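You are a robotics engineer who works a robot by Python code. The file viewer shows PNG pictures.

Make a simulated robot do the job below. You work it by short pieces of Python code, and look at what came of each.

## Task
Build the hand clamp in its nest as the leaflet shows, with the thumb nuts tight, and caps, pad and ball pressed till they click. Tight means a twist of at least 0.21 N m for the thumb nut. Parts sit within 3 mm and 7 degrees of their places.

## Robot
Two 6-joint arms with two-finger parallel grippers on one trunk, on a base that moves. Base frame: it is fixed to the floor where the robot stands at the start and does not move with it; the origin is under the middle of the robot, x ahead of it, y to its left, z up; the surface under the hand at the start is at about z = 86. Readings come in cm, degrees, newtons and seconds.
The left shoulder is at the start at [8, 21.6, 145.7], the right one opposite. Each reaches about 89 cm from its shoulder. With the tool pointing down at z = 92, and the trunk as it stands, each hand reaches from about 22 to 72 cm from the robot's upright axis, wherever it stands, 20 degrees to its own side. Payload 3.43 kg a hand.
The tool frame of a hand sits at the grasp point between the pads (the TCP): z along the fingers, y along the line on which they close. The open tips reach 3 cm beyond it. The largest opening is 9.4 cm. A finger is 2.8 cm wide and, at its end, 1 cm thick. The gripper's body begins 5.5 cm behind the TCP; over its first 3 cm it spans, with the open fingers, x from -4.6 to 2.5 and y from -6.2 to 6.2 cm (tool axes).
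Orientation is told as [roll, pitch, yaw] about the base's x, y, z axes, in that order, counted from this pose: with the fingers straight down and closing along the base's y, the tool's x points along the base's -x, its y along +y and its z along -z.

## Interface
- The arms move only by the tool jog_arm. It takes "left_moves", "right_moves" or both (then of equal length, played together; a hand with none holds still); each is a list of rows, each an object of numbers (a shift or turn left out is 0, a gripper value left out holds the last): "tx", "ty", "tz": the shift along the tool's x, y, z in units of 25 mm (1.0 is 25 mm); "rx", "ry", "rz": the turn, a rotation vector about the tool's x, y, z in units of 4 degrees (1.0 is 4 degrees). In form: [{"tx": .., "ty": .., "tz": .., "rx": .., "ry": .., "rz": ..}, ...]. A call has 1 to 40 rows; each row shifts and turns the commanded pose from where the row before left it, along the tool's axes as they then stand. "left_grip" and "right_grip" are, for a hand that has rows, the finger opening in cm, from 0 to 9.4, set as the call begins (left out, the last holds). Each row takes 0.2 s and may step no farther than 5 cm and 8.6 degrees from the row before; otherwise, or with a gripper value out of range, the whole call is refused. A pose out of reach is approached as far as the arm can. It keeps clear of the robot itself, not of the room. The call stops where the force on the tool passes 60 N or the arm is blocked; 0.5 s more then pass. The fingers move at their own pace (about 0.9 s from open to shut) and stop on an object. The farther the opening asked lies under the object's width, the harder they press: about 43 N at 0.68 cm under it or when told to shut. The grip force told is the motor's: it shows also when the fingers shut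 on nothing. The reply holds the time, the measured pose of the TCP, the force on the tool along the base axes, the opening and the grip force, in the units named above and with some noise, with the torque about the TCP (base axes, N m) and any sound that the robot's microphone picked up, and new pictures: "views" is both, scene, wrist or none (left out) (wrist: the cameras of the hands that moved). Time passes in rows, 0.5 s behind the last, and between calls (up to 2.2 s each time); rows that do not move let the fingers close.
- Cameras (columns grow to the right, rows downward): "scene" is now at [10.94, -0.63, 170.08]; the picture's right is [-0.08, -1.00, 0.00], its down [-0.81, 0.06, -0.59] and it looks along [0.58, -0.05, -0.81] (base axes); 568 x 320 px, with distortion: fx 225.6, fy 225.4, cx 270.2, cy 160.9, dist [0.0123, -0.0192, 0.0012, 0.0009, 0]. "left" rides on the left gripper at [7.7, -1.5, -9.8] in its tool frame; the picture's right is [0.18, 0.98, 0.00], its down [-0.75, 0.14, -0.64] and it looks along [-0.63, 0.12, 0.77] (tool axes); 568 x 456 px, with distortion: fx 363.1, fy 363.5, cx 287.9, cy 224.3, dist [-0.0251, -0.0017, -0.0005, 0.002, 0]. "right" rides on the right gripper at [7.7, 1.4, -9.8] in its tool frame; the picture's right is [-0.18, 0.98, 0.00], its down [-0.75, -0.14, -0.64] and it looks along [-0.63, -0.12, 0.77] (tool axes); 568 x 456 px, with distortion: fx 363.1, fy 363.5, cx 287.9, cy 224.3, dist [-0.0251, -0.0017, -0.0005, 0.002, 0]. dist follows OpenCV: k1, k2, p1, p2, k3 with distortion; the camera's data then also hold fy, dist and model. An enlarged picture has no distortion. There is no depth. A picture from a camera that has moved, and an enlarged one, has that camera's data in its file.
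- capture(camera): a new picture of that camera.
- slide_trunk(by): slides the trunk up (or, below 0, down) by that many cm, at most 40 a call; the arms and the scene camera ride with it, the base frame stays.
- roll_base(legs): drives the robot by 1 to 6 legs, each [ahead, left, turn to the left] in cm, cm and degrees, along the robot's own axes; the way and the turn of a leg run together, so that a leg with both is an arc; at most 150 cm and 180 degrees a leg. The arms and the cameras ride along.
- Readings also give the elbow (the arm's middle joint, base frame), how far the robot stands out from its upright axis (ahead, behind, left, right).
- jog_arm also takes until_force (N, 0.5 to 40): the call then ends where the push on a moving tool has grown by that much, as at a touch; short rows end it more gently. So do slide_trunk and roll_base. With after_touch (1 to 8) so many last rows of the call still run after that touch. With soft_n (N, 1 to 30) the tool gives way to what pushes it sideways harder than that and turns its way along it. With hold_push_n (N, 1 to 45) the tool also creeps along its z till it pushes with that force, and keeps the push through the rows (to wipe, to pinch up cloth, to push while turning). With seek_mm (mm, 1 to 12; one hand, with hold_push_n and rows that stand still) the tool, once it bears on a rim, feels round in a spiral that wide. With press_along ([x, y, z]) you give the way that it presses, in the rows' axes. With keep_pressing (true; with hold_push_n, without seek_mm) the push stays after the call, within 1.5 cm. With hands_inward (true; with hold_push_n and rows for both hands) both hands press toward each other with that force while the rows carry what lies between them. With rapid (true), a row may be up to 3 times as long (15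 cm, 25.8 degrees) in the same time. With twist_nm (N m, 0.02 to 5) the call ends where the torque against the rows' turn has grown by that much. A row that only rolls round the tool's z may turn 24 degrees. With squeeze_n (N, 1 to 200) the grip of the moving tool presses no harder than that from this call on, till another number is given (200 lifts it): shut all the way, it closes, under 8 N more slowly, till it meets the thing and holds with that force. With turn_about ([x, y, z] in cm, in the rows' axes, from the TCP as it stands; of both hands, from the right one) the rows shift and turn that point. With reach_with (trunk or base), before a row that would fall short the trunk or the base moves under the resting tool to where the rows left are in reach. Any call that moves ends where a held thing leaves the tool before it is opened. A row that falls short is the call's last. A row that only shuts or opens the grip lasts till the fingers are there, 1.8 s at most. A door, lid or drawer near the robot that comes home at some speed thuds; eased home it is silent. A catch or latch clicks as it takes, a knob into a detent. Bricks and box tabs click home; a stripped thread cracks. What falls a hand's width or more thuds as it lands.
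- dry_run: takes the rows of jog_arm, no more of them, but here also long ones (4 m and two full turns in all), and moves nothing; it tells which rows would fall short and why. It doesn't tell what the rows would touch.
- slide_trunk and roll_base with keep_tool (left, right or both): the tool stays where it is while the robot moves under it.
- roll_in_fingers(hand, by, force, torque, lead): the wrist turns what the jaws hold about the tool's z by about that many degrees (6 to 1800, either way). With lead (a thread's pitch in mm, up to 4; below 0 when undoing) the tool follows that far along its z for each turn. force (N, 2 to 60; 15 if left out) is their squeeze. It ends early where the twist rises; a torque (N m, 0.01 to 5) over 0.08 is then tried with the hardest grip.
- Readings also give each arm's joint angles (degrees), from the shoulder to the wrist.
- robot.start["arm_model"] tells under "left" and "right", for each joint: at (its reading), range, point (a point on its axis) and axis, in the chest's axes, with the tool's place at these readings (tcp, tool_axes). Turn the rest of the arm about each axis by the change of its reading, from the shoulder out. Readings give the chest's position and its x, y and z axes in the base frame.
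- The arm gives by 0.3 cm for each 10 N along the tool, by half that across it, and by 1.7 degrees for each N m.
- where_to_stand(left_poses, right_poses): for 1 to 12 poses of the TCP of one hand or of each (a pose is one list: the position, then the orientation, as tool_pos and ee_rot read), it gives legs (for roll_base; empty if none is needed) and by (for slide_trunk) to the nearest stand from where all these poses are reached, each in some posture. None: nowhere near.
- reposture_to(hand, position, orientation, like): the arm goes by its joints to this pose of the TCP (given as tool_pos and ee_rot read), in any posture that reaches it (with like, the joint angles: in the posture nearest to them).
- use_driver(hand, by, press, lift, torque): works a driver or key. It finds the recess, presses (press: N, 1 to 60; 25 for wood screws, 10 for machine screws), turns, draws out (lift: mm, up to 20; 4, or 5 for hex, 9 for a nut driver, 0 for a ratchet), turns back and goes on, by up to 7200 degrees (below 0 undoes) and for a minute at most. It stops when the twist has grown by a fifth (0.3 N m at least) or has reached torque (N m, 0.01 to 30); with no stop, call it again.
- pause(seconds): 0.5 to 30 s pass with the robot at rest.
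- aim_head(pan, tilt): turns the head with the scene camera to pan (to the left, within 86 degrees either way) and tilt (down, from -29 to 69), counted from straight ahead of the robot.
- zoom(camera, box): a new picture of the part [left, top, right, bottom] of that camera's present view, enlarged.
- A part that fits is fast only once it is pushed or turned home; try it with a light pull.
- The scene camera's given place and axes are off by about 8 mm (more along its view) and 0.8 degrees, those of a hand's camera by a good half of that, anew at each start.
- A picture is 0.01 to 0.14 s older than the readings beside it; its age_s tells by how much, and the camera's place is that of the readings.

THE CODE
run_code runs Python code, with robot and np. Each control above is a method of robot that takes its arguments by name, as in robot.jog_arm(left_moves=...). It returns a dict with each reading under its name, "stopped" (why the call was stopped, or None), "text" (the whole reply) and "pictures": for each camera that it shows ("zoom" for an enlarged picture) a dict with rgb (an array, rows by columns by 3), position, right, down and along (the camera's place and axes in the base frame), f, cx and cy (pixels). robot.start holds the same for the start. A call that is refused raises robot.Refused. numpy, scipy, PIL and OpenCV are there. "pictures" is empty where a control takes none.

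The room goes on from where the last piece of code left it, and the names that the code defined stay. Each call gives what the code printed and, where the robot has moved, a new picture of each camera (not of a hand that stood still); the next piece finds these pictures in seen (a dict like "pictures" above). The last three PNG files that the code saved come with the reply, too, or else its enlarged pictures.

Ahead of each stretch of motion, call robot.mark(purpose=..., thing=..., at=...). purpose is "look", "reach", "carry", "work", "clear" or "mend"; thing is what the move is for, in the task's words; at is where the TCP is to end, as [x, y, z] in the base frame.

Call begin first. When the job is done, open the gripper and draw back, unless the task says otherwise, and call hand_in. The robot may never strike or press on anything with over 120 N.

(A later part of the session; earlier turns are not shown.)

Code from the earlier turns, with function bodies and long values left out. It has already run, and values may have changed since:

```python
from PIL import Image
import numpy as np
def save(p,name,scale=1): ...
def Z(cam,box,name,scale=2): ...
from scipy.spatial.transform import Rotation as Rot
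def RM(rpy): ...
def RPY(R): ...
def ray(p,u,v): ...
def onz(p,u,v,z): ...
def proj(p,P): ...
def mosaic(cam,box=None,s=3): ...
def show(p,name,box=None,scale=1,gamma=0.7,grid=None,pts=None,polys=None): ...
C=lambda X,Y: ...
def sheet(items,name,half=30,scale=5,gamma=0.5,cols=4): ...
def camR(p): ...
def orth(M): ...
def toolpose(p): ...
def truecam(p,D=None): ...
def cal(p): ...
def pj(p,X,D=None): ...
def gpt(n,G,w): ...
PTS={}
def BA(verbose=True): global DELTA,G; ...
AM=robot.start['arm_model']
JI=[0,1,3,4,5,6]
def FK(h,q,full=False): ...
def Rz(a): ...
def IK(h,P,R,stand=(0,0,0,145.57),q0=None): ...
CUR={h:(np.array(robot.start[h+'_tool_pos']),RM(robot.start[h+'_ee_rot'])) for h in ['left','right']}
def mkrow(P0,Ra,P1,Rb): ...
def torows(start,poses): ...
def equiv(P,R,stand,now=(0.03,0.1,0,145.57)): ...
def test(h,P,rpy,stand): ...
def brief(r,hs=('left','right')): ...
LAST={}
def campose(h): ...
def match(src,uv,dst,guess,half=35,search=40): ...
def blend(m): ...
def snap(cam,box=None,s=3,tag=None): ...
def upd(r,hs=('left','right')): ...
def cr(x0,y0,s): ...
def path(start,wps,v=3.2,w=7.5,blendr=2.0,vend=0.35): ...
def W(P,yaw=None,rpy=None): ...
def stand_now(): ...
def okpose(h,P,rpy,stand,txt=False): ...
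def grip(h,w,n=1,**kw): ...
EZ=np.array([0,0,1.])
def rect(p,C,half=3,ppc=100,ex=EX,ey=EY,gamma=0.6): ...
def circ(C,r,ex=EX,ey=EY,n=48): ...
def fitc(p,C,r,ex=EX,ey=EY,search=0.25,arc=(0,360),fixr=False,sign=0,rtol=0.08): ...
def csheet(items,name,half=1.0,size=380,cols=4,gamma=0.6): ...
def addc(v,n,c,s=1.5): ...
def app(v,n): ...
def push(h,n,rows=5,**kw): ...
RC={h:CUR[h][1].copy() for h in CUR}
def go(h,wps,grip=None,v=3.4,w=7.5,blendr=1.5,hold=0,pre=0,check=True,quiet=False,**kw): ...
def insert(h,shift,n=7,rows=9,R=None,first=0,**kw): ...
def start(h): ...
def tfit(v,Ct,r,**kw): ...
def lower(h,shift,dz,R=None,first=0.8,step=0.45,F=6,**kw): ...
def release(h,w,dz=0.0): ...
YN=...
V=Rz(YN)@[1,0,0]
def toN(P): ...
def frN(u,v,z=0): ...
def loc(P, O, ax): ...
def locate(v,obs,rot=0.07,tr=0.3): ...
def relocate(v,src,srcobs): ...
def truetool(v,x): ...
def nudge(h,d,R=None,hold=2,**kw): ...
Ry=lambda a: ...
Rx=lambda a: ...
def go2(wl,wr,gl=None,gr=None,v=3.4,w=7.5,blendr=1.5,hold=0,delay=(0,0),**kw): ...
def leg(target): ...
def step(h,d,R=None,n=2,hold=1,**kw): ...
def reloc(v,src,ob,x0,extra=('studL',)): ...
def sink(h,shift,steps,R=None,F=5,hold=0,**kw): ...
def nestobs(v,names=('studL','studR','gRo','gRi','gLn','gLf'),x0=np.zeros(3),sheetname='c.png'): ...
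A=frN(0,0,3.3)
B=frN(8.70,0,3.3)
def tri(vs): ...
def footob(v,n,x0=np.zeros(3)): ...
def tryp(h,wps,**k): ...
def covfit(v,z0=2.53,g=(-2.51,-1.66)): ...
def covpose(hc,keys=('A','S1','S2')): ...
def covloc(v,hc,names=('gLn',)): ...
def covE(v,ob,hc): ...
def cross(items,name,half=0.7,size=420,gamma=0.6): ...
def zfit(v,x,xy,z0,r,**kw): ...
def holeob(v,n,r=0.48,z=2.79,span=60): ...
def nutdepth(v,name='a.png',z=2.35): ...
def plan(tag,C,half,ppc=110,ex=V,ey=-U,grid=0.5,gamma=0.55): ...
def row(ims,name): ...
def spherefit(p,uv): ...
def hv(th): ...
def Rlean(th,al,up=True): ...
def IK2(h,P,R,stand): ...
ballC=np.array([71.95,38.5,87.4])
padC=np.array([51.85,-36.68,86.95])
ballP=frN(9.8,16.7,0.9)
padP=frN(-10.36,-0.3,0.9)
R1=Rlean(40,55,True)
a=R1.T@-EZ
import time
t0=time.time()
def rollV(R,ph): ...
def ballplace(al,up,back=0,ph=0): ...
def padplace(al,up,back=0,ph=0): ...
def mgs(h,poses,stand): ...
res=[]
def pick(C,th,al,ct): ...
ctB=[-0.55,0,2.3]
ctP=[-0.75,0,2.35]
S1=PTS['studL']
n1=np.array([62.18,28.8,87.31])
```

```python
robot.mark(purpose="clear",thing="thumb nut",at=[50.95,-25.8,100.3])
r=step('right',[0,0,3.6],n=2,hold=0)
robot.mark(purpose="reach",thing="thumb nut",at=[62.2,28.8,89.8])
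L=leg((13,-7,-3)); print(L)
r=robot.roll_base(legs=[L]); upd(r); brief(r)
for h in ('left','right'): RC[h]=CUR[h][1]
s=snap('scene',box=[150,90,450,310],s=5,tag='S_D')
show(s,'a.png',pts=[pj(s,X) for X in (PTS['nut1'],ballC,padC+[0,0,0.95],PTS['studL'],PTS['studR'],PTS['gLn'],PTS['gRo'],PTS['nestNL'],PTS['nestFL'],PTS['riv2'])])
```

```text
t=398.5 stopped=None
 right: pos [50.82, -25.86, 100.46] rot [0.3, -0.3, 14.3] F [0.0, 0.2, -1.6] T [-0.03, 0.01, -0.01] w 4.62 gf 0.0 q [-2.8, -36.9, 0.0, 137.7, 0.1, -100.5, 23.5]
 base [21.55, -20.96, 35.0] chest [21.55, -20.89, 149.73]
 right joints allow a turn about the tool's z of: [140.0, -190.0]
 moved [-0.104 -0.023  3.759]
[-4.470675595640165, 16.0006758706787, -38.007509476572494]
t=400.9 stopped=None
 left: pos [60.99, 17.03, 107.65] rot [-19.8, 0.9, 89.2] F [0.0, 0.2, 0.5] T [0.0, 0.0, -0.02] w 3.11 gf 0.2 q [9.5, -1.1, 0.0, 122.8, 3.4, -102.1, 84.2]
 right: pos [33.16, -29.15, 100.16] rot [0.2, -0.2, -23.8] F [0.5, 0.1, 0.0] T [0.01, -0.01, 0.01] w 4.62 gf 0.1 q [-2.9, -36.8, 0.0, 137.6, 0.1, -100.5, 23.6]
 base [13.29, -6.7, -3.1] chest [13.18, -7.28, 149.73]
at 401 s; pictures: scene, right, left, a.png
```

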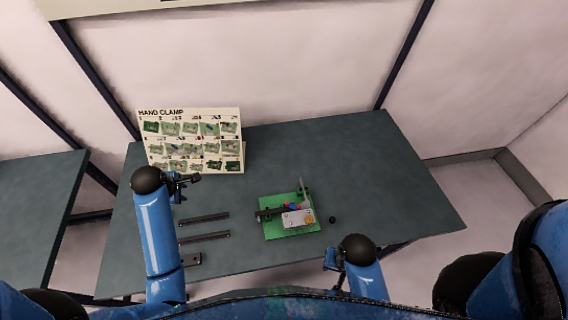

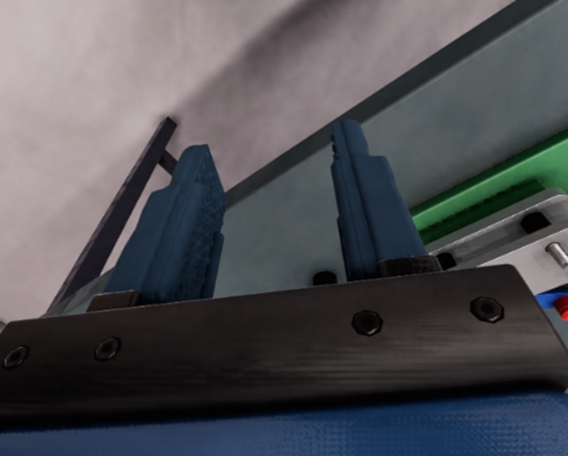

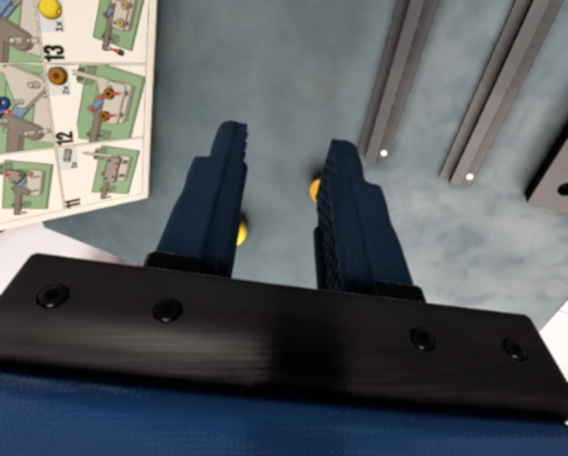

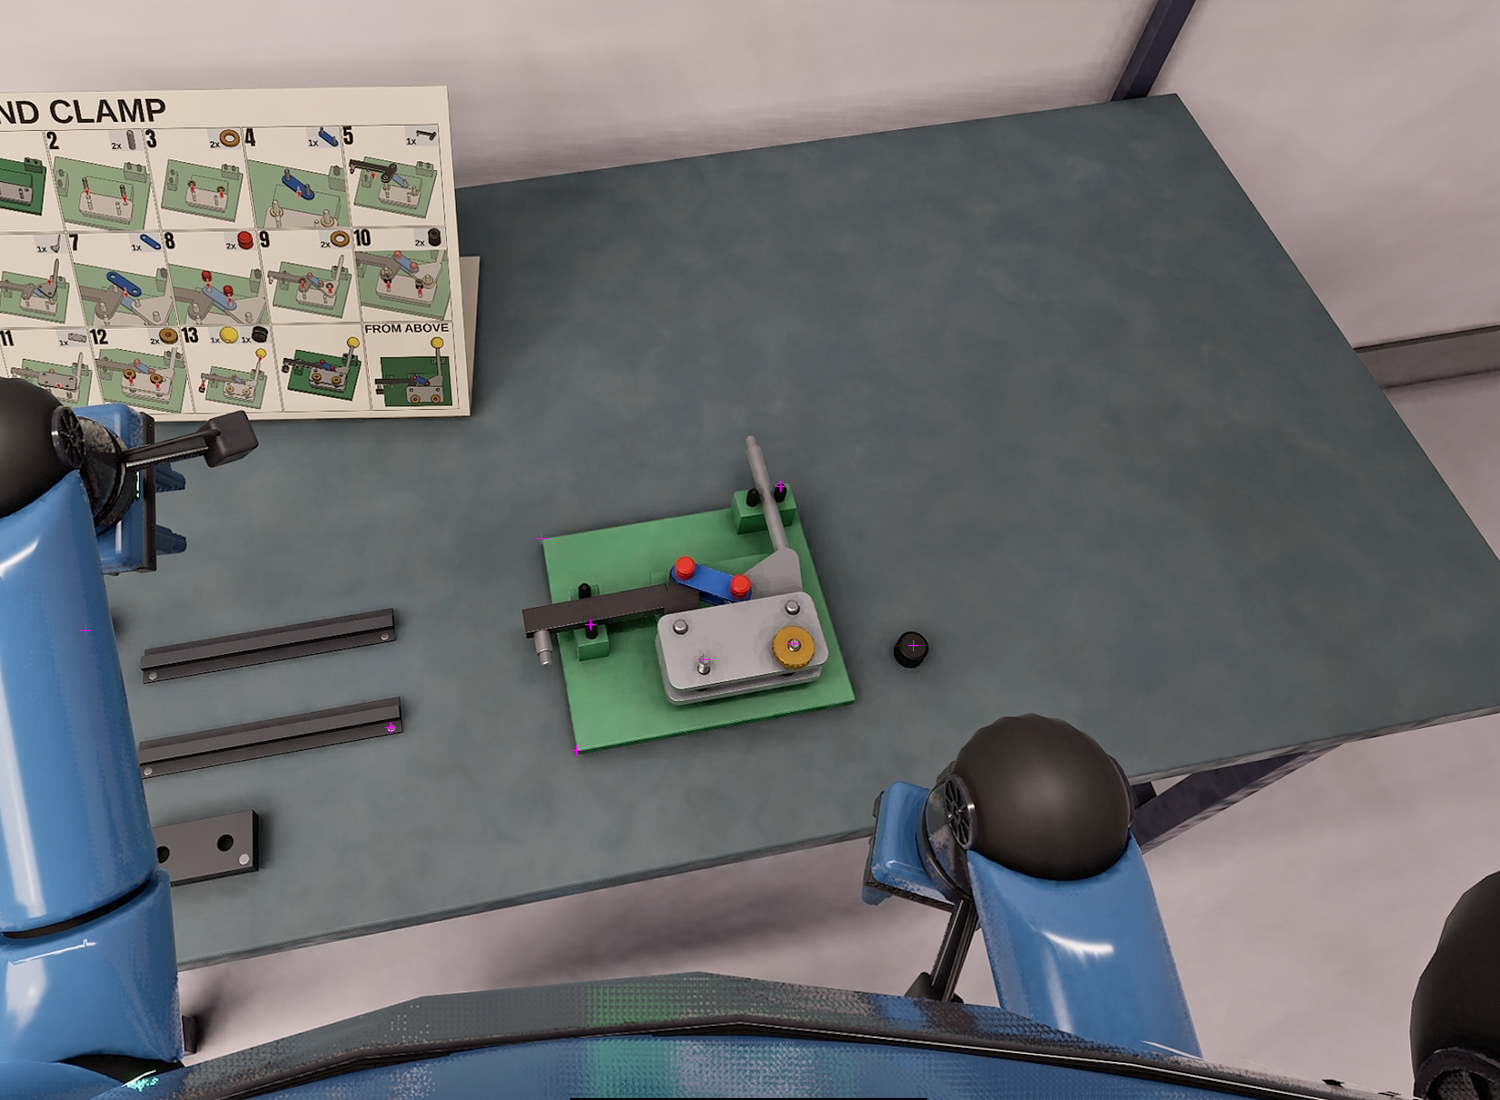

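```python
z=robot.zoom(camera='left',box=[0,0,160,200])['pictures']['zoom']; Image.fromarray(z['rgb']).rotate(-90,expand=True).resize((1100,880)).save('b.png')
robot.mark(purpose="reach",thing="thumb nut",at=[62.2,28.8,89.8])
r=go('left',[W([62.0,27.0,97.0],55),W([n1[0],n1[1],94.6],50),W([n1[0],n1[1],92.0],50)],grip=4.3,hold=2,squeeze_n=25)
v=snap('left',tag='L_n1'); t,R=toolpose(v)
c,rr,sc=fitc(v,n1,0.435,search=0.5,rtol=0.03); co,ro,sc=fitc(v,c,1.5,search=0.2,rtol=0.05); print(c,rr,co,ro,R.T@(c-t),R.T@(co-t))
csheet([(v,c,rr),(v,co,ro)],'c.png',size=500,half=1.0)
show(v,'a.png',scale=0.7,pts=[pj(v,ballC)])
```

```text
t=403.1 stopped=None
 left: pos [62.13, 28.91, 91.91] rot [0.2, 0.0, 50.0] F [0.2, -0.4, -0.2] T [-0.01, -0.02, 0.02] w 4.34 gf 0.1 q [23.6, 11.4, 0.0, 80.6, -0.2, -92.1, 29.7]
 base [13.28, -6.69, -3.0] chest [13.11, -7.14, 149.84]
 left joints allow a turn about the tool's z of: [200.0, -140.0]
 off [ 0.005  0.174 -0.085] [0.159 0.139 0.114] 11 rows
[62.269 28.814 87.31 ] 0.49468149742894196 [62.252 28.776 87.31 ] 1.502089582444023 [ 0.071 -0.184  4.604] [ 0.111 -0.195  4.604]
at 403 s; pictures: scene, left, b.png, c.png, a.png
```

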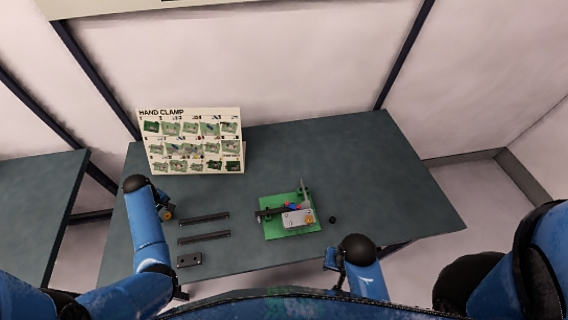

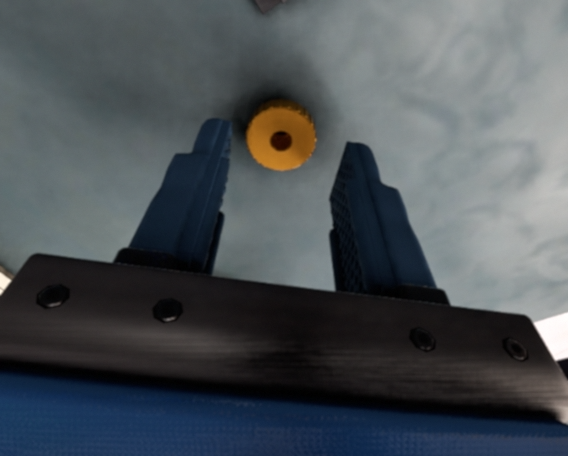

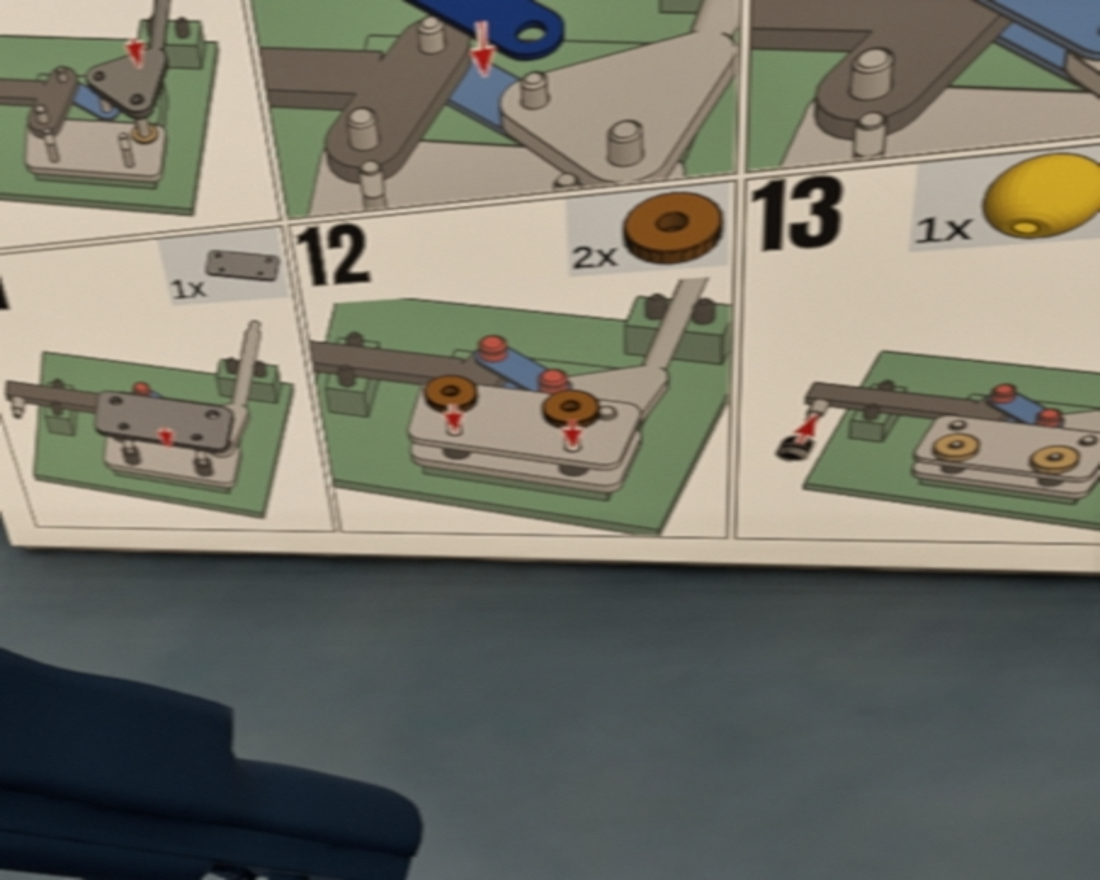

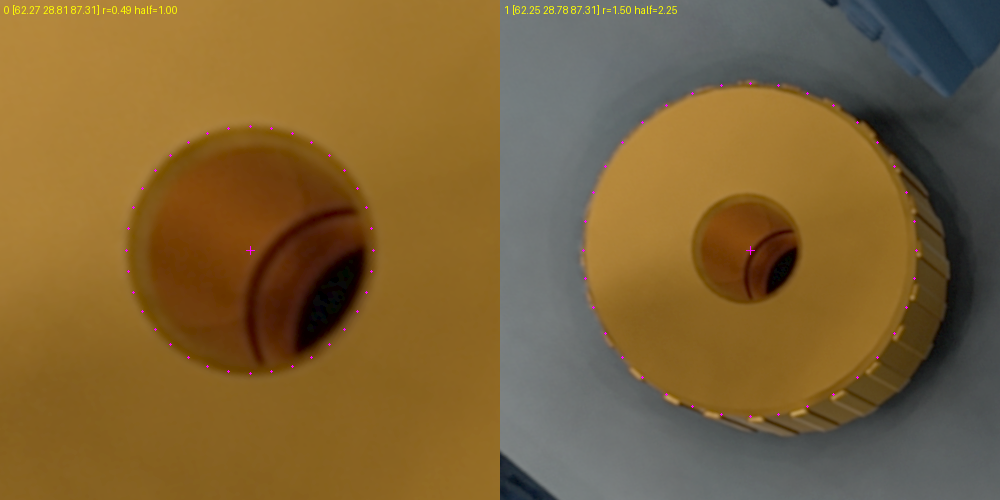

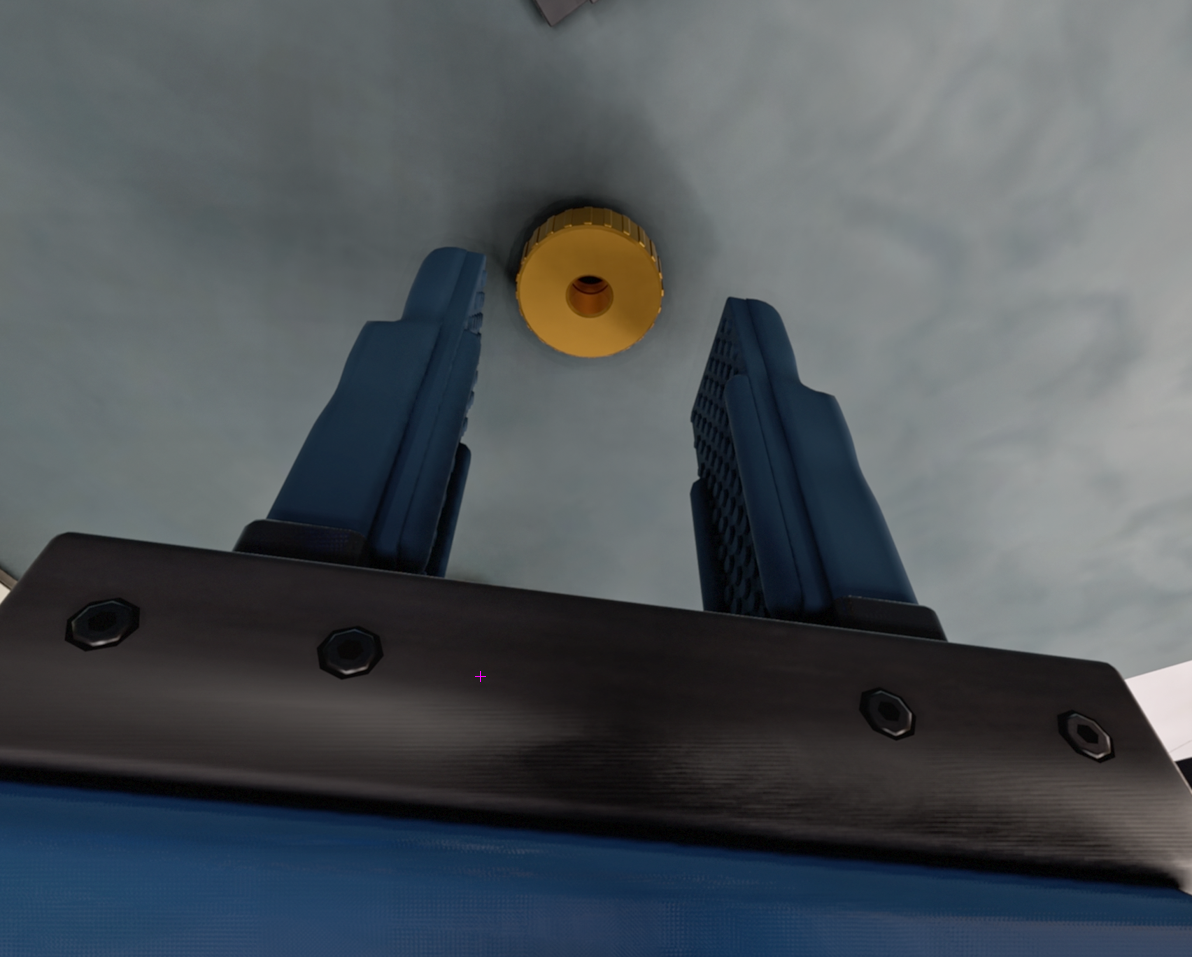

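```python
print(c-t)
r=step('left',[0.08,-0.13,-2.15],n=3,hold=1)
v=snap('left',tag='L_n1b'); t,R=toolpose(v)
c,rr,sc=fitc(v,c,0.5,search=0.3,fixr=True); ct=R.T@(c-t); print(c,ct)
if abs(ct[0])<0.15 and abs(ct[1])<0.25 and 2.3<ct[2]<2.7:
    r=grip('left',0,squeeze_n=25)
    v=snap('left',tag='L_n1c')
    ct1,rr,it=tfit(v,[ct[0],0,ct[2]-0.06],0.5,search=0.25,fixr=True); print(ct1,rr)
    ct2,rr2,it2=tfit(v,ct1,1.455,search=0.1,fixr=True); print(ct2,rr2)
    csheet([it,it2],'a.png',size=500)
else: show(v,'a.png',box=[400,100,1300,800])
```

```text
[ 0.084 -0.16  -4.605]
t=404.2 stopped=None
 left: pos [62.24, 28.7, 89.7] rot [0.2, 0.0, 50.0] F [-0.4, -0.5, 0.5] T [-0.01, -0.01, 0.03] w 4.34 gf 0.1 q [23.3, 11.9, 0.0, 76.0, -0.2, -88.1, 30.0]
 base [13.28, -6.69, -3.0] chest [13.09, -7.13, 149.84]
 left joints allow a turn about the tool's z of: [200.0, -140.0]
 moved [ 0.137 -0.253 -2.183]
[62.305 28.716 87.31 ] [0.013 0.002 2.422]
t=405.7 stopped=None
 left: pos [62.25, 28.71, 89.74] rot [0.0, -0.2, 50.1] F [0.1, -0.9, 1.2] T [-0.02, -0.02, 0.0] w 2.91 gf 24.4 q [23.4, 11.7, 0.0, 76.4, -0.1, -87.9, 29.9]
 base [13.28, -6.69, -3.0] chest [13.1, -7.14, 149.84]
 left joints allow a turn about the tool's z of: [200.0, -140.0]
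[ 0.079 -0.005  2.362] 0.5
[0.089 0.018 2.362] 1.455
at 406 s; pictures: scene, left, a.png
```

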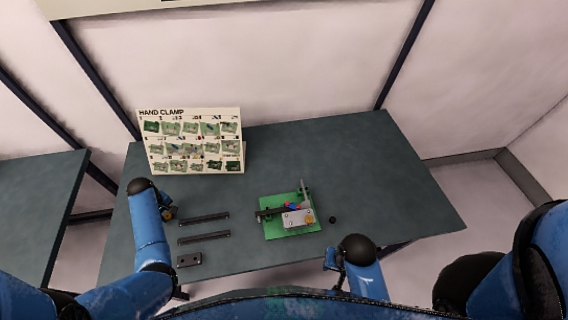

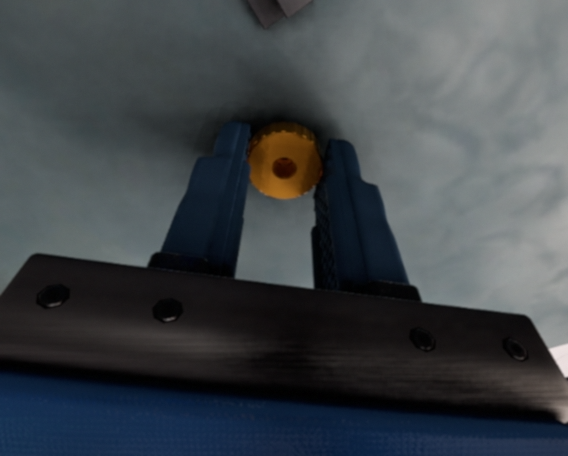

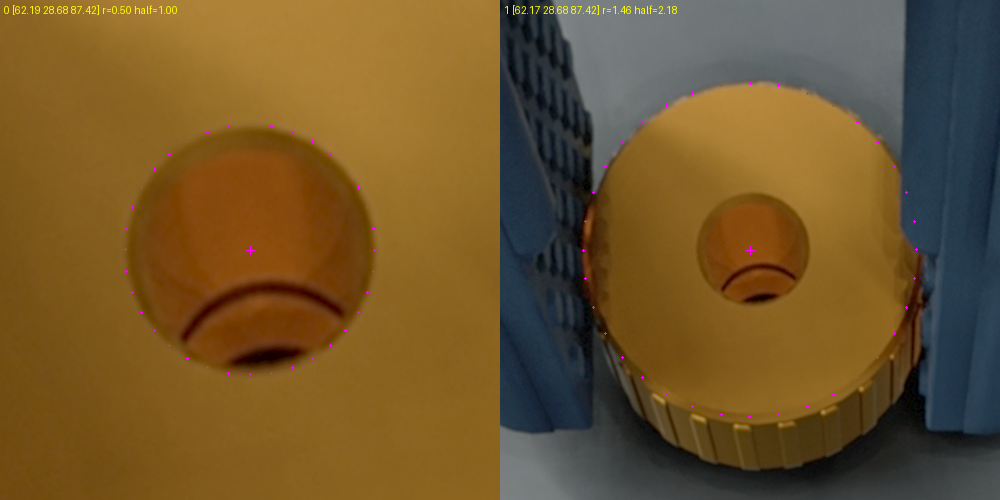

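```python
def jwps(h,qs,n=4):
    """waypoints along a straight line in joint space, for the present stand"""
    st=stand_now(); Rb=Rz(st[2]); out=[]; qa=np.array(LAST[h+'_joint angles'])
    for qb in qs:
        for i in range(1,n+1):
            p_,r_=FK(h,qa+(np.array(qb)-qa)*i/n); out.append((Rb@p_+[st[0],st[1],st[3]],Rb@r_))
        qa=np.array(qb)
    return out
st=stand_now(); print(st)
ALP=55; THP=50
Pp,Rp=pick(padC,THP,ALP,ctP); Ph=Pp+[0,0,3.0]
q,e,mg=IK2('right',Ph,Rp,st); print(q,e,mg)
qa=np.array(LAST['right_joint angles']); qm=qa+(q-qa)*0.35; qm[0]=qa[0]+(q[0]-qa[0])*0.15; qm[1]=qa[1]+(q[1]-qa[1])*0.6; qm[3]=qa[3]+(q[3]-qa[3])*0.45
wr=jwps('right',[qm,q],2)[:-1]+[(Ph,Rp)]
print([np.round(w[0],1).tolist() for w in wr]); print(tryp('right',wr))
cnl=np.array([0.07,0.0,3.85]); R=RM([0,0,2.6]); Pt=S1-R@cnl; P0=CUR['left'][0]
wl=[W([P0[0],P0[1]-0.3,93.5],50),W([58.5,15,99.8],35),W([Pt[0]+0.3,Pt[1]+1.5,100.6],3.5),W([Pt[0],Pt[1],100.5],2.6),W([Pt[0],Pt[1],99.6],2.6)]
print(tryp('left',wl,blendr=1.0))
```

```text
(13.1, -7.14, np.float64(-3.124210881116376), 149.84)
[ 43.769  -7.213   0.     86.067  54.409 -89.178  76.953] 2.411739166442902e-11 25.82188112392309
[[38.1, -26.9, 96.7], [43.7, -25.4, 94.3], [47.8, -29.6, 92.1], [50.9, -37.8, 91.9]]
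every row is in reach
every row is in reach
at 406 s; pictures: scene
```

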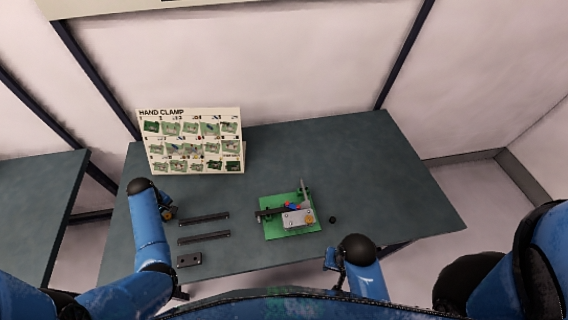

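```python
R0=start('right')[1]
def sl(Ra,Rb,f): return Ra@Rot.from_rotvec(f*Rot.from_matrix(Ra.T@Rb).as_rotvec()).as_matrix()
print(np.degrees(np.linalg.norm(Rot.from_matrix(R0.T@Rp).as_rotvec())))
ok=None
for pts in ([[42,-30,100.3,.12],[48,-34,99.5,.5],[50.5,-37.5,96.5,.92]],[[45,-30,100.5,.08],[51,-34,100.2,.45],[51,-37.5,97,.92]],[[47,-31,100.5,.05],[53,-36,100.2,.4],[51.5,-38,97,.92]]):
    wr=[(np.array(p_[:3],float),sl(R0,Rp,p_[3])) for p_ in pts]+[(Ph+[0,0,1.5],Rp),(Ph,Rp)]
    tx=tryp('right',wr,blendr=1.0); print(tx)
    if 'every row is in reach' in tx: ok=wr; break
if ok:
    for P_,R_ in path(start('right'),wr,3.4,7.5,1.0):
        tips=[P_+R_@[a,b,3.17] for a in (-1.4,1.4) for b in (-3.3,3.3)]; body=[P_+R_@[a,b,-5.5] for a in (-4.6,2.5) for b in (-6.2,6.2)]; cam=P_+R_@[7.7,1.4,-9.8]
        print(np.round(P_,1),'lowest tip',np.round(min(tips,key=lambda a:a[2]),1),'leftmost',np.round(max(tips,key=lambda a:a[1]),1),'body',np.round(min(body,key=lambda a:a[2]),1),'cam',np.round(cam,0))
```

```text
115.52986604861337
every row is in reach
[ 34.3 -29.3 100.2] lowest tip [ 34.1 -32.8  97. ] leftmost [ 34.4 -25.6  97.1] body [ 35.8 -37.  105.6] cam [ 28. -25. 110.]
[ 36.7 -29.5 100.3] lowest tip [ 36.4 -32.9  96.9] leftmost [ 37.1 -25.8  97.3] body [ 37.8 -37.4 105.3] cam [ 31. -25. 110.]
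[ 40.  -29.8 100.3] lowest tip [ 39.4 -33.   96.8] leftmost [ 40.6 -26.   97.5] body [ 40.6 -38.  105. ] cam [ 34. -26. 111.]
[ 42.4 -30.3 100.2] lowest tip [ 41.4 -33.2  96.6] leftmost [ 43.3 -26.3  97.7] body [ 42.3 -38.8 104.4] cam [ 37. -26. 111.]
[ 43.4 -30.9 100.1] lowest tip [ 42.1 -33.5  96.3] leftmost [ 44.6 -26.9  97.8] body [ 42.4 -39.6 103.7] cam [ 39. -27. 111.]
[ 44.4 -31.6 100. ] lowest tip [ 42.8 -33.7  96. ] leftmost [ 46.  -27.6  97.9] body [ 42.5 -40.4 103. ] cam [ 40. -28. 111.]
[ 45.4 -32.2  99.9] lowest tip [ 43.5 -33.9  95.8] leftmost [ 47.4 -28.3  98. ] body [ 42.6 -41.  102.4] cam [ 42. -29. 111.]
[ 46.4 -32.9  99.7] lowest tip [ 44.3 -34.1  95.6] leftmost [ 48.8 -29.1  98.1] body [ 42.7 -41.4 101.7] cam [ 44. -30. 112.]
[ 47.4 -33.6  99.6] lowest tip [ 45.1 -34.2  95.4] leftmost [ 50.2 -30.   98.2] body [ 42.9 -41.8 101. ] cam [ 45. -31. 112.]
[ 48.1 -34.2  99.3] lowest tip [ 45.8 -34.3  95.2] leftmost [ 51.3 -30.8  98.1] body [ 42.8 -42.  100.3] cam [ 46. -33. 112.]
[ 48.5 -34.7  98.9] lowest tip [ 46.1 -34.3  94.8] leftmost [ 52.  -31.6  97.8] body [ 42.4 -41.9  99.5] cam [ 47. -34. 111.]
[ 48.9 -35.2  98.4] lowest tip [ 46.5 -34.3  94.4] leftmost [ 46.2 -32.   96.1] body [ 42.1 -41.8  98.7] cam [ 48. -35. 111.]
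[ 49.3 -35.8  98. ] lowest tip [ 46.9 -34.3  94.1] leftmost [ 46.9 -32.1  95.9] body [ 41.8 -41.6  97.9] cam [ 48. -36. 110.]
[ 49.6 -36.3  97.5] lowest tip [ 47.4 -34.3  93.8] leftmost [ 47.7 -32.3  95.7] body [ 41.6 -41.3  97.2] cam [ 49. -37. 110.]
[ 50.  -36.8  97.1] lowest tip [ 48.  -34.4  93.5] leftmost [ 48.5 -32.5  95.6] body [ 41.5 -40.9  96.6] cam [ 49. -39. 109.]
[ 50.4 -37.3  96.6] lowest tip [ 48.6 -34.5  93.3] leftmost [ 49.3 -32.8  95.5] body [ 41.4 -40.4  96. ] cam [ 49. -40. 109.]
[ 50.7 -37.7  94.8] lowest tip [ 49.2 -34.4  91.7] leftmost [ 50.1 -33.   93.9] body [ 41.5 -39.8  94.2] cam [ 50. -41. 107.]
[ 50.9 -37.8  93. ] lowest tip [ 49.5 -34.3  90.1] leftmost [ 50.5 -33.1  92.4] body [ 41.5 -39.3  92.4] cam [ 50. -41. 105.]
[ 50.9 -37.8  91.9] lowest tip [ 49.5 -34.3  88.9] leftmost [ 50.5 -33.1  91.2] body [ 41.5 -39.3  91.3] cam [ 50. -41. 104.]
at 406 s; pictures: scene
```

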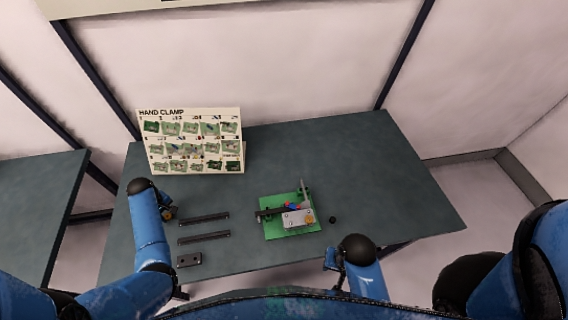

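```python
robot.mark(purpose="carry",thing="thumb nut",at=[float(Pt[0]),float(Pt[1]),97.2])
r=go2(wl,wr,gr=4.0,blendr=1.0,hold=2,delay=(1,0))
v=snap('left',tag='L_n1d')
show(v,'a.png',pts=[pj(v,PTS[n]) for n in ('studL','studR','gRo','gRi','gLn','gLf','nestNL','nestNR')]+[pj(v,A),pj(v,B)])
vr=snap('right',tag='R_pad0'); show(vr,'b.png',scale=0.7,polys=[pj(vr,circ(padC+[0,0,0.95],1.0))])
```

```text
t=410.2 stopped=None
 left: pos [50.41, -19.05, 99.74] rot [-0.5, -0.1, 2.5] F [0.0, 0.3, -0.1] T [0.01, 0.02, 0.0] w 2.91 gf 24.6 q [-46.2, 13.0, 0.0, 92.5, 0.1, -105.1, 52.0]
 right: pos [50.81, -37.58, 92.03] rot [0.0, 54.9, -129.8] F [-0.2, -0.2, 0.3] T [-0.01, -0.04, 0.0] w 3.99 gf 0.1 q [43.4, -7.4, 0.0, 86.9, 54.3, -89.4, 77.6]
 base [13.28, -6.69, -3.0] chest [13.1, -7.1, 149.84]
 left joints allow a turn about the tool's z of: [220.0, -120.0] | right joints allow a turn about the tool's z of: [90.0, -250.0]
 off [-0.144  0.096  0.119] [-0.058  0.228  0.152] 22 rows
at 410 s; pictures: scene, right, left, a.png, b.png
```

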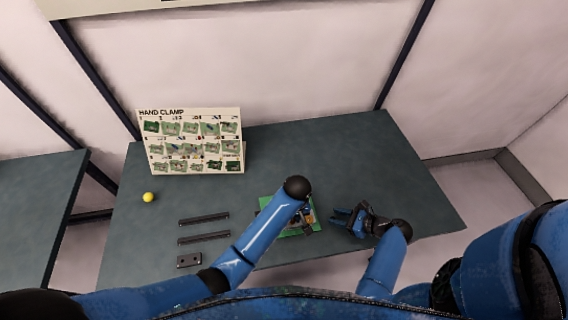

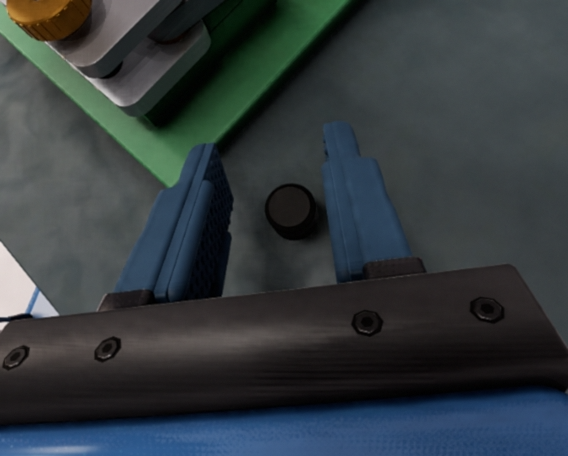

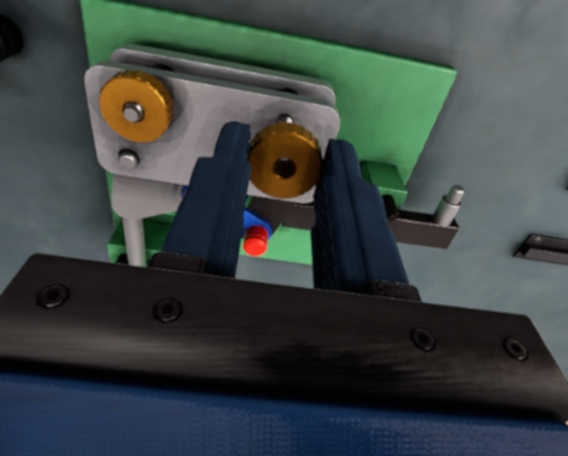

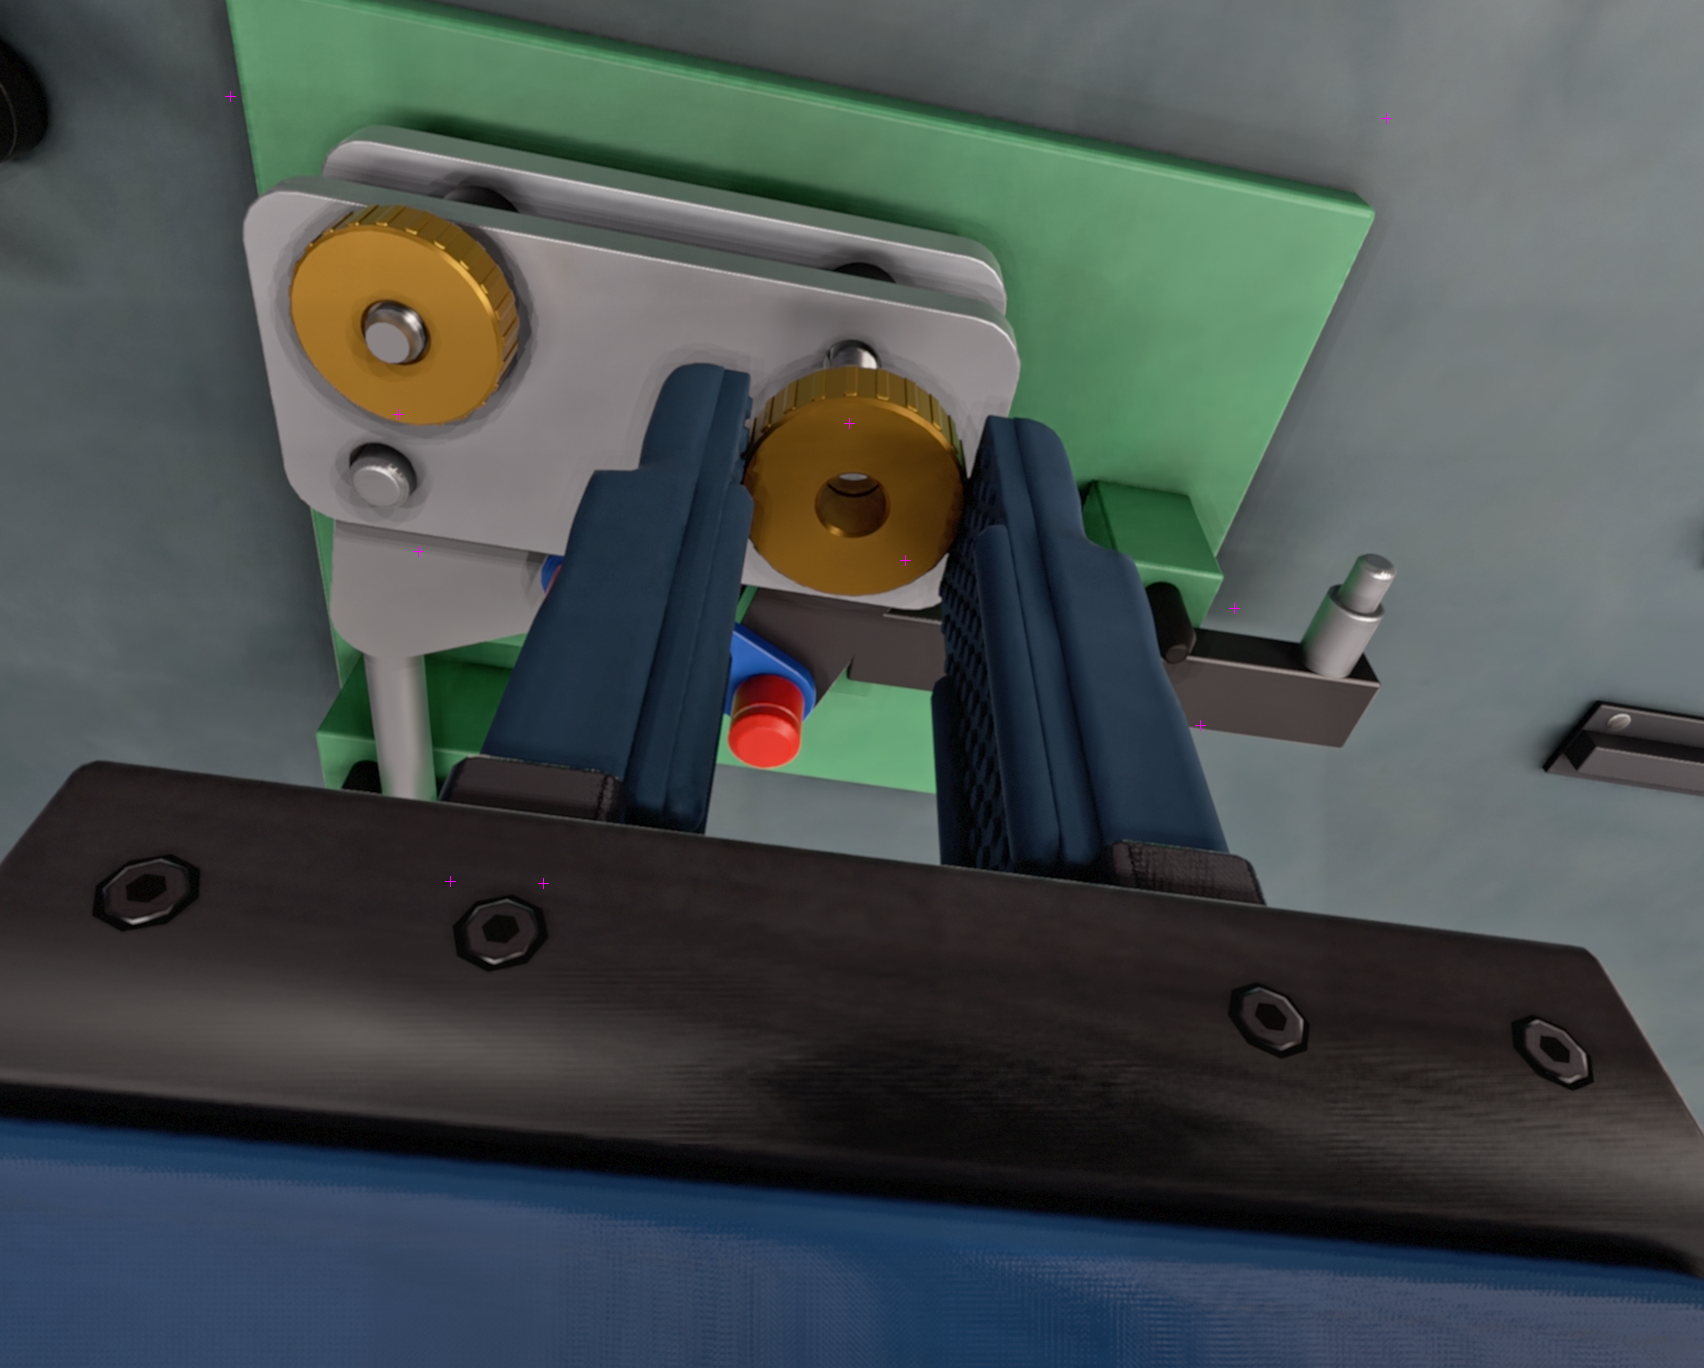

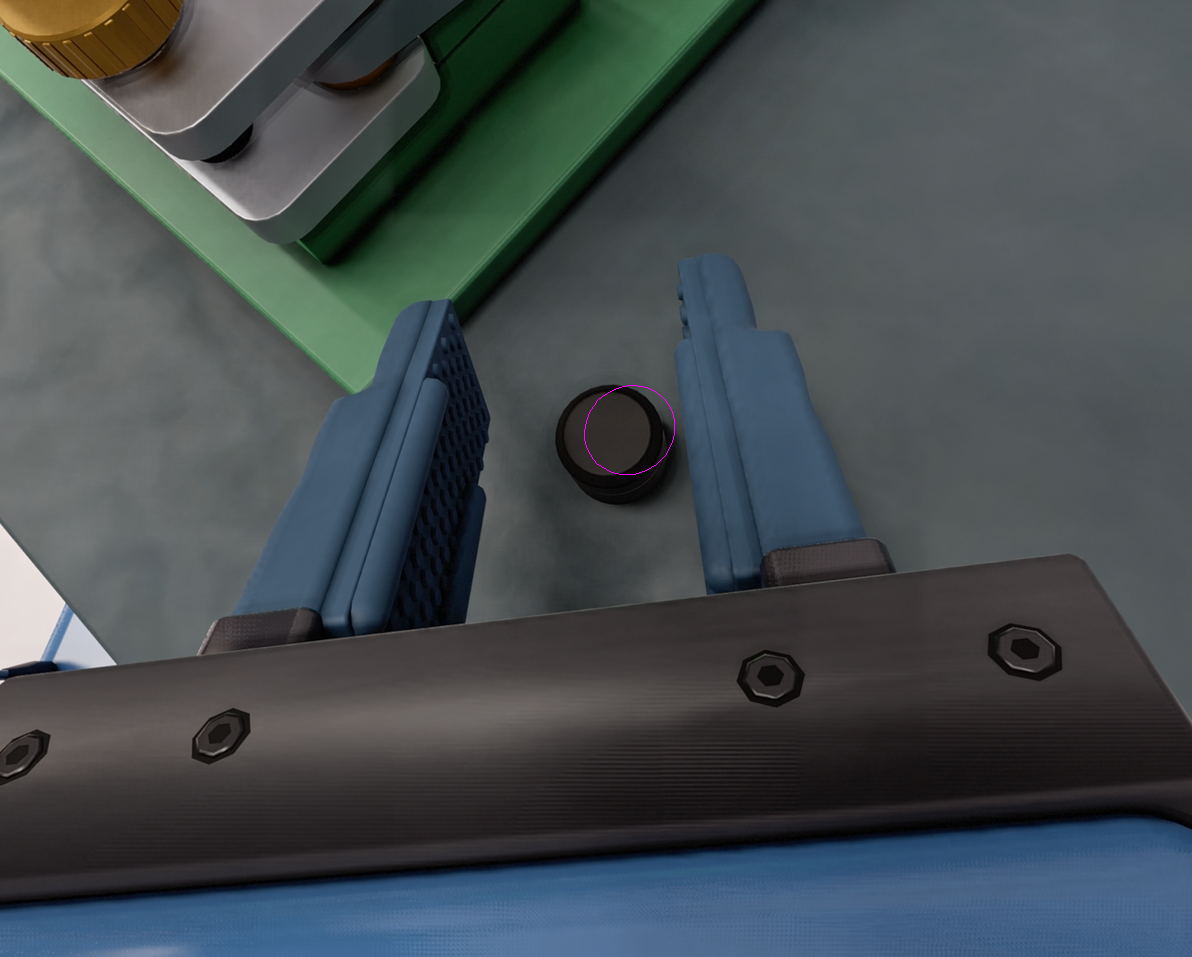

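```python
t,R=toolpose(v); print('toolpose',t,RPY(R),'read',v['read'])
t2,R2=toolpose(vr); print('right',t2,RPY(R2),vr['read'])
cp=robot.capture(camera='left')['pictures']['left']; print({k:cp[k] for k in cp if k!='rgb'})
print({k:v[k] for k in v if k not in('rgb',)})
s=snap('scene',box=[220,150,380,260],s=6,tag='S_D2')
show(s,'a.png',scale=1.4,pts=[pj(s,X) for X in (padC+[0,0,0.95],PTS['studL'],PTS['studR'],PTS['gLn'],PTS['gRo'],PTS['nestNL'],PTS['nestNR'],PTS['nestFL'],PTS['riv2'])])
```

```text
toolpose [ 50.495 -19.025  99.719] [-0.603  0.112 16.903] read (array([ 50.41, -19.05,  99.74]), array([-0.5, -0.1,  2.5]), 2.91)
right [ 50.831 -37.597  92.064] [  19.229   52.496 -105.89 ] (array([ 50.81, -37.58,  92.03]), array([   0. ,   54.9, -129.8]), 3.99)
{'position': array([ 42.94, -20.72, 109.51]), 'right': array([-0.228,  0.974, -0.007]), 'down': array([0.745, 0.179, 0.643]), 'along': array([ 0.627,  0.142, -0.766]), 'f': 363.1, 'cx': 287.9, 'cy': 224.3, 'fy': 363.5, 'dist': array([-0.025, -0.002, -0.001,  0.002,  0.   ]), 'model': 'radial', 'age_s': 0.115}
{'f': 1089.3000000000002, 'cx': 863.6999999999999, 'cy': 672.9000000000001, 'cam': 'left', 'position': array([ 42.609, -19.473, 109.523]), 'right': array([-0.064,  0.998, -0.005]), 'down': array([0.762, 0.052, 0.645]), 'along': array([ 0.644,  0.037, -0.764]), 'tag': 'L_n1d', 'read': (array([ 50.41, -19.05,  99.74]), array([-0.5, -0.1,  2.5]), 2.91), 'picpose': (array([ 50.623, -18.988,  99.686]), array([[-0.999, -0.045,  0.004],
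       [-0.045,  0.999, -0.007],
       [-0.003, -0.007, -1.   ]])), 'blended': True}
at 410 s; pictures: a.png
```

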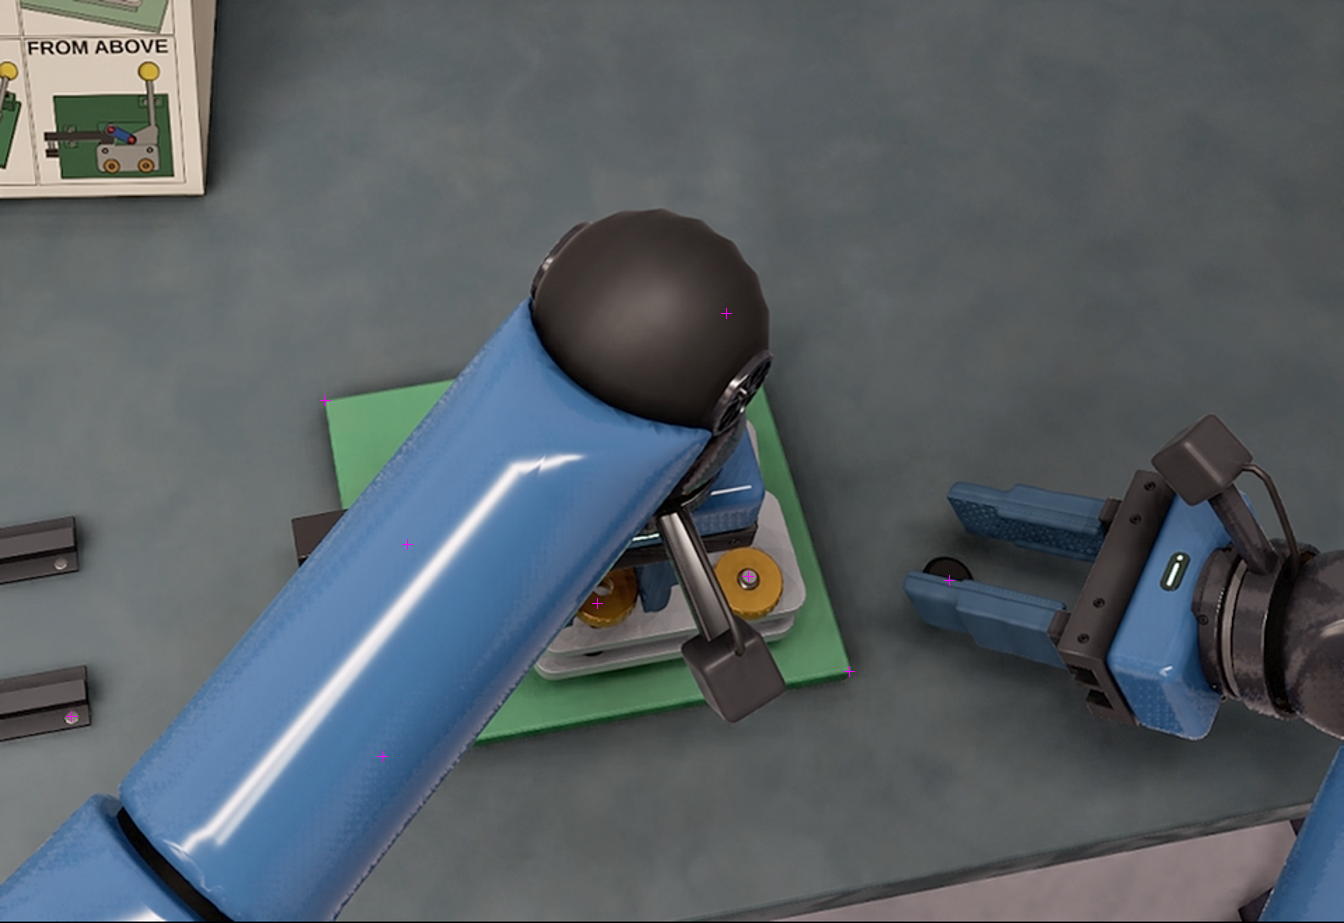

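```python
print(R0)
R0=np.diag([-1.,1.,-1.])
upd(LAST); print({h:(CUR[h][0],RPY(CUR[h][1]),RPY(RC[h])) for h in CUR})
v=snap('left',tag='L_n1d'); vr=snap('right',tag='R_pad0'); print(RPY(toolpose(v)[1]),RPY(toolpose(vr)[1]))
ob=nestobs(v,names=('studR','gLn')); o1,i1=holeob(v,'studL')
ct1,rr,it=tfit(v,[0.07,0,2.38],0.5,search=0.15,fixr=True); print(ct1)
csheet([i1,it,(v,PTS['nestNL'],0.01)],'b.png',size=420,half=0.8)
for o in (ob,ob+[o1]):
    x,res=locate(v,o); t,R=truetool(v,x); e=t+R@cnl-S1; print(x,res,'nut-stud',e,RPY(R))
```

```text
[[-0.915  0.404  0.005]
 [ 0.404  0.915  0.003]
 [-0.003  0.005 -1.   ]]
{'left': (array([ 50.495, -19.025,  99.719]), array([-0.44 , -0.157,  2.561]), array([0. , 0. , 2.6])), 'right': (array([ 50.831, -37.597,  92.064]), array([  -0.049,   54.792, -129.899]), array([   0.,   55., -130.]))}
[-0.44  -0.157  2.561] [  -0.049   54.792 -129.899]
[ 0.067 -0.005  2.38 ]
[-0.002 -0.016  0.038  0.007 -0.005 -0.014] [ 0.086 -0.247 -0.211  0.595] nut-stud [-0.133  0.052  1.088] [-0.433 -0.162  2.548]
[-0.036 -0.005  0.053 -0.004  0.001  0.002] [-0.052  0.769 -0.753  0.949  0.705 -2.22 ] nut-stud [-0.168  0.062  1.103] [-0.445 -0.156  2.563]
at 410 s; pictures: c.png, b.png
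```

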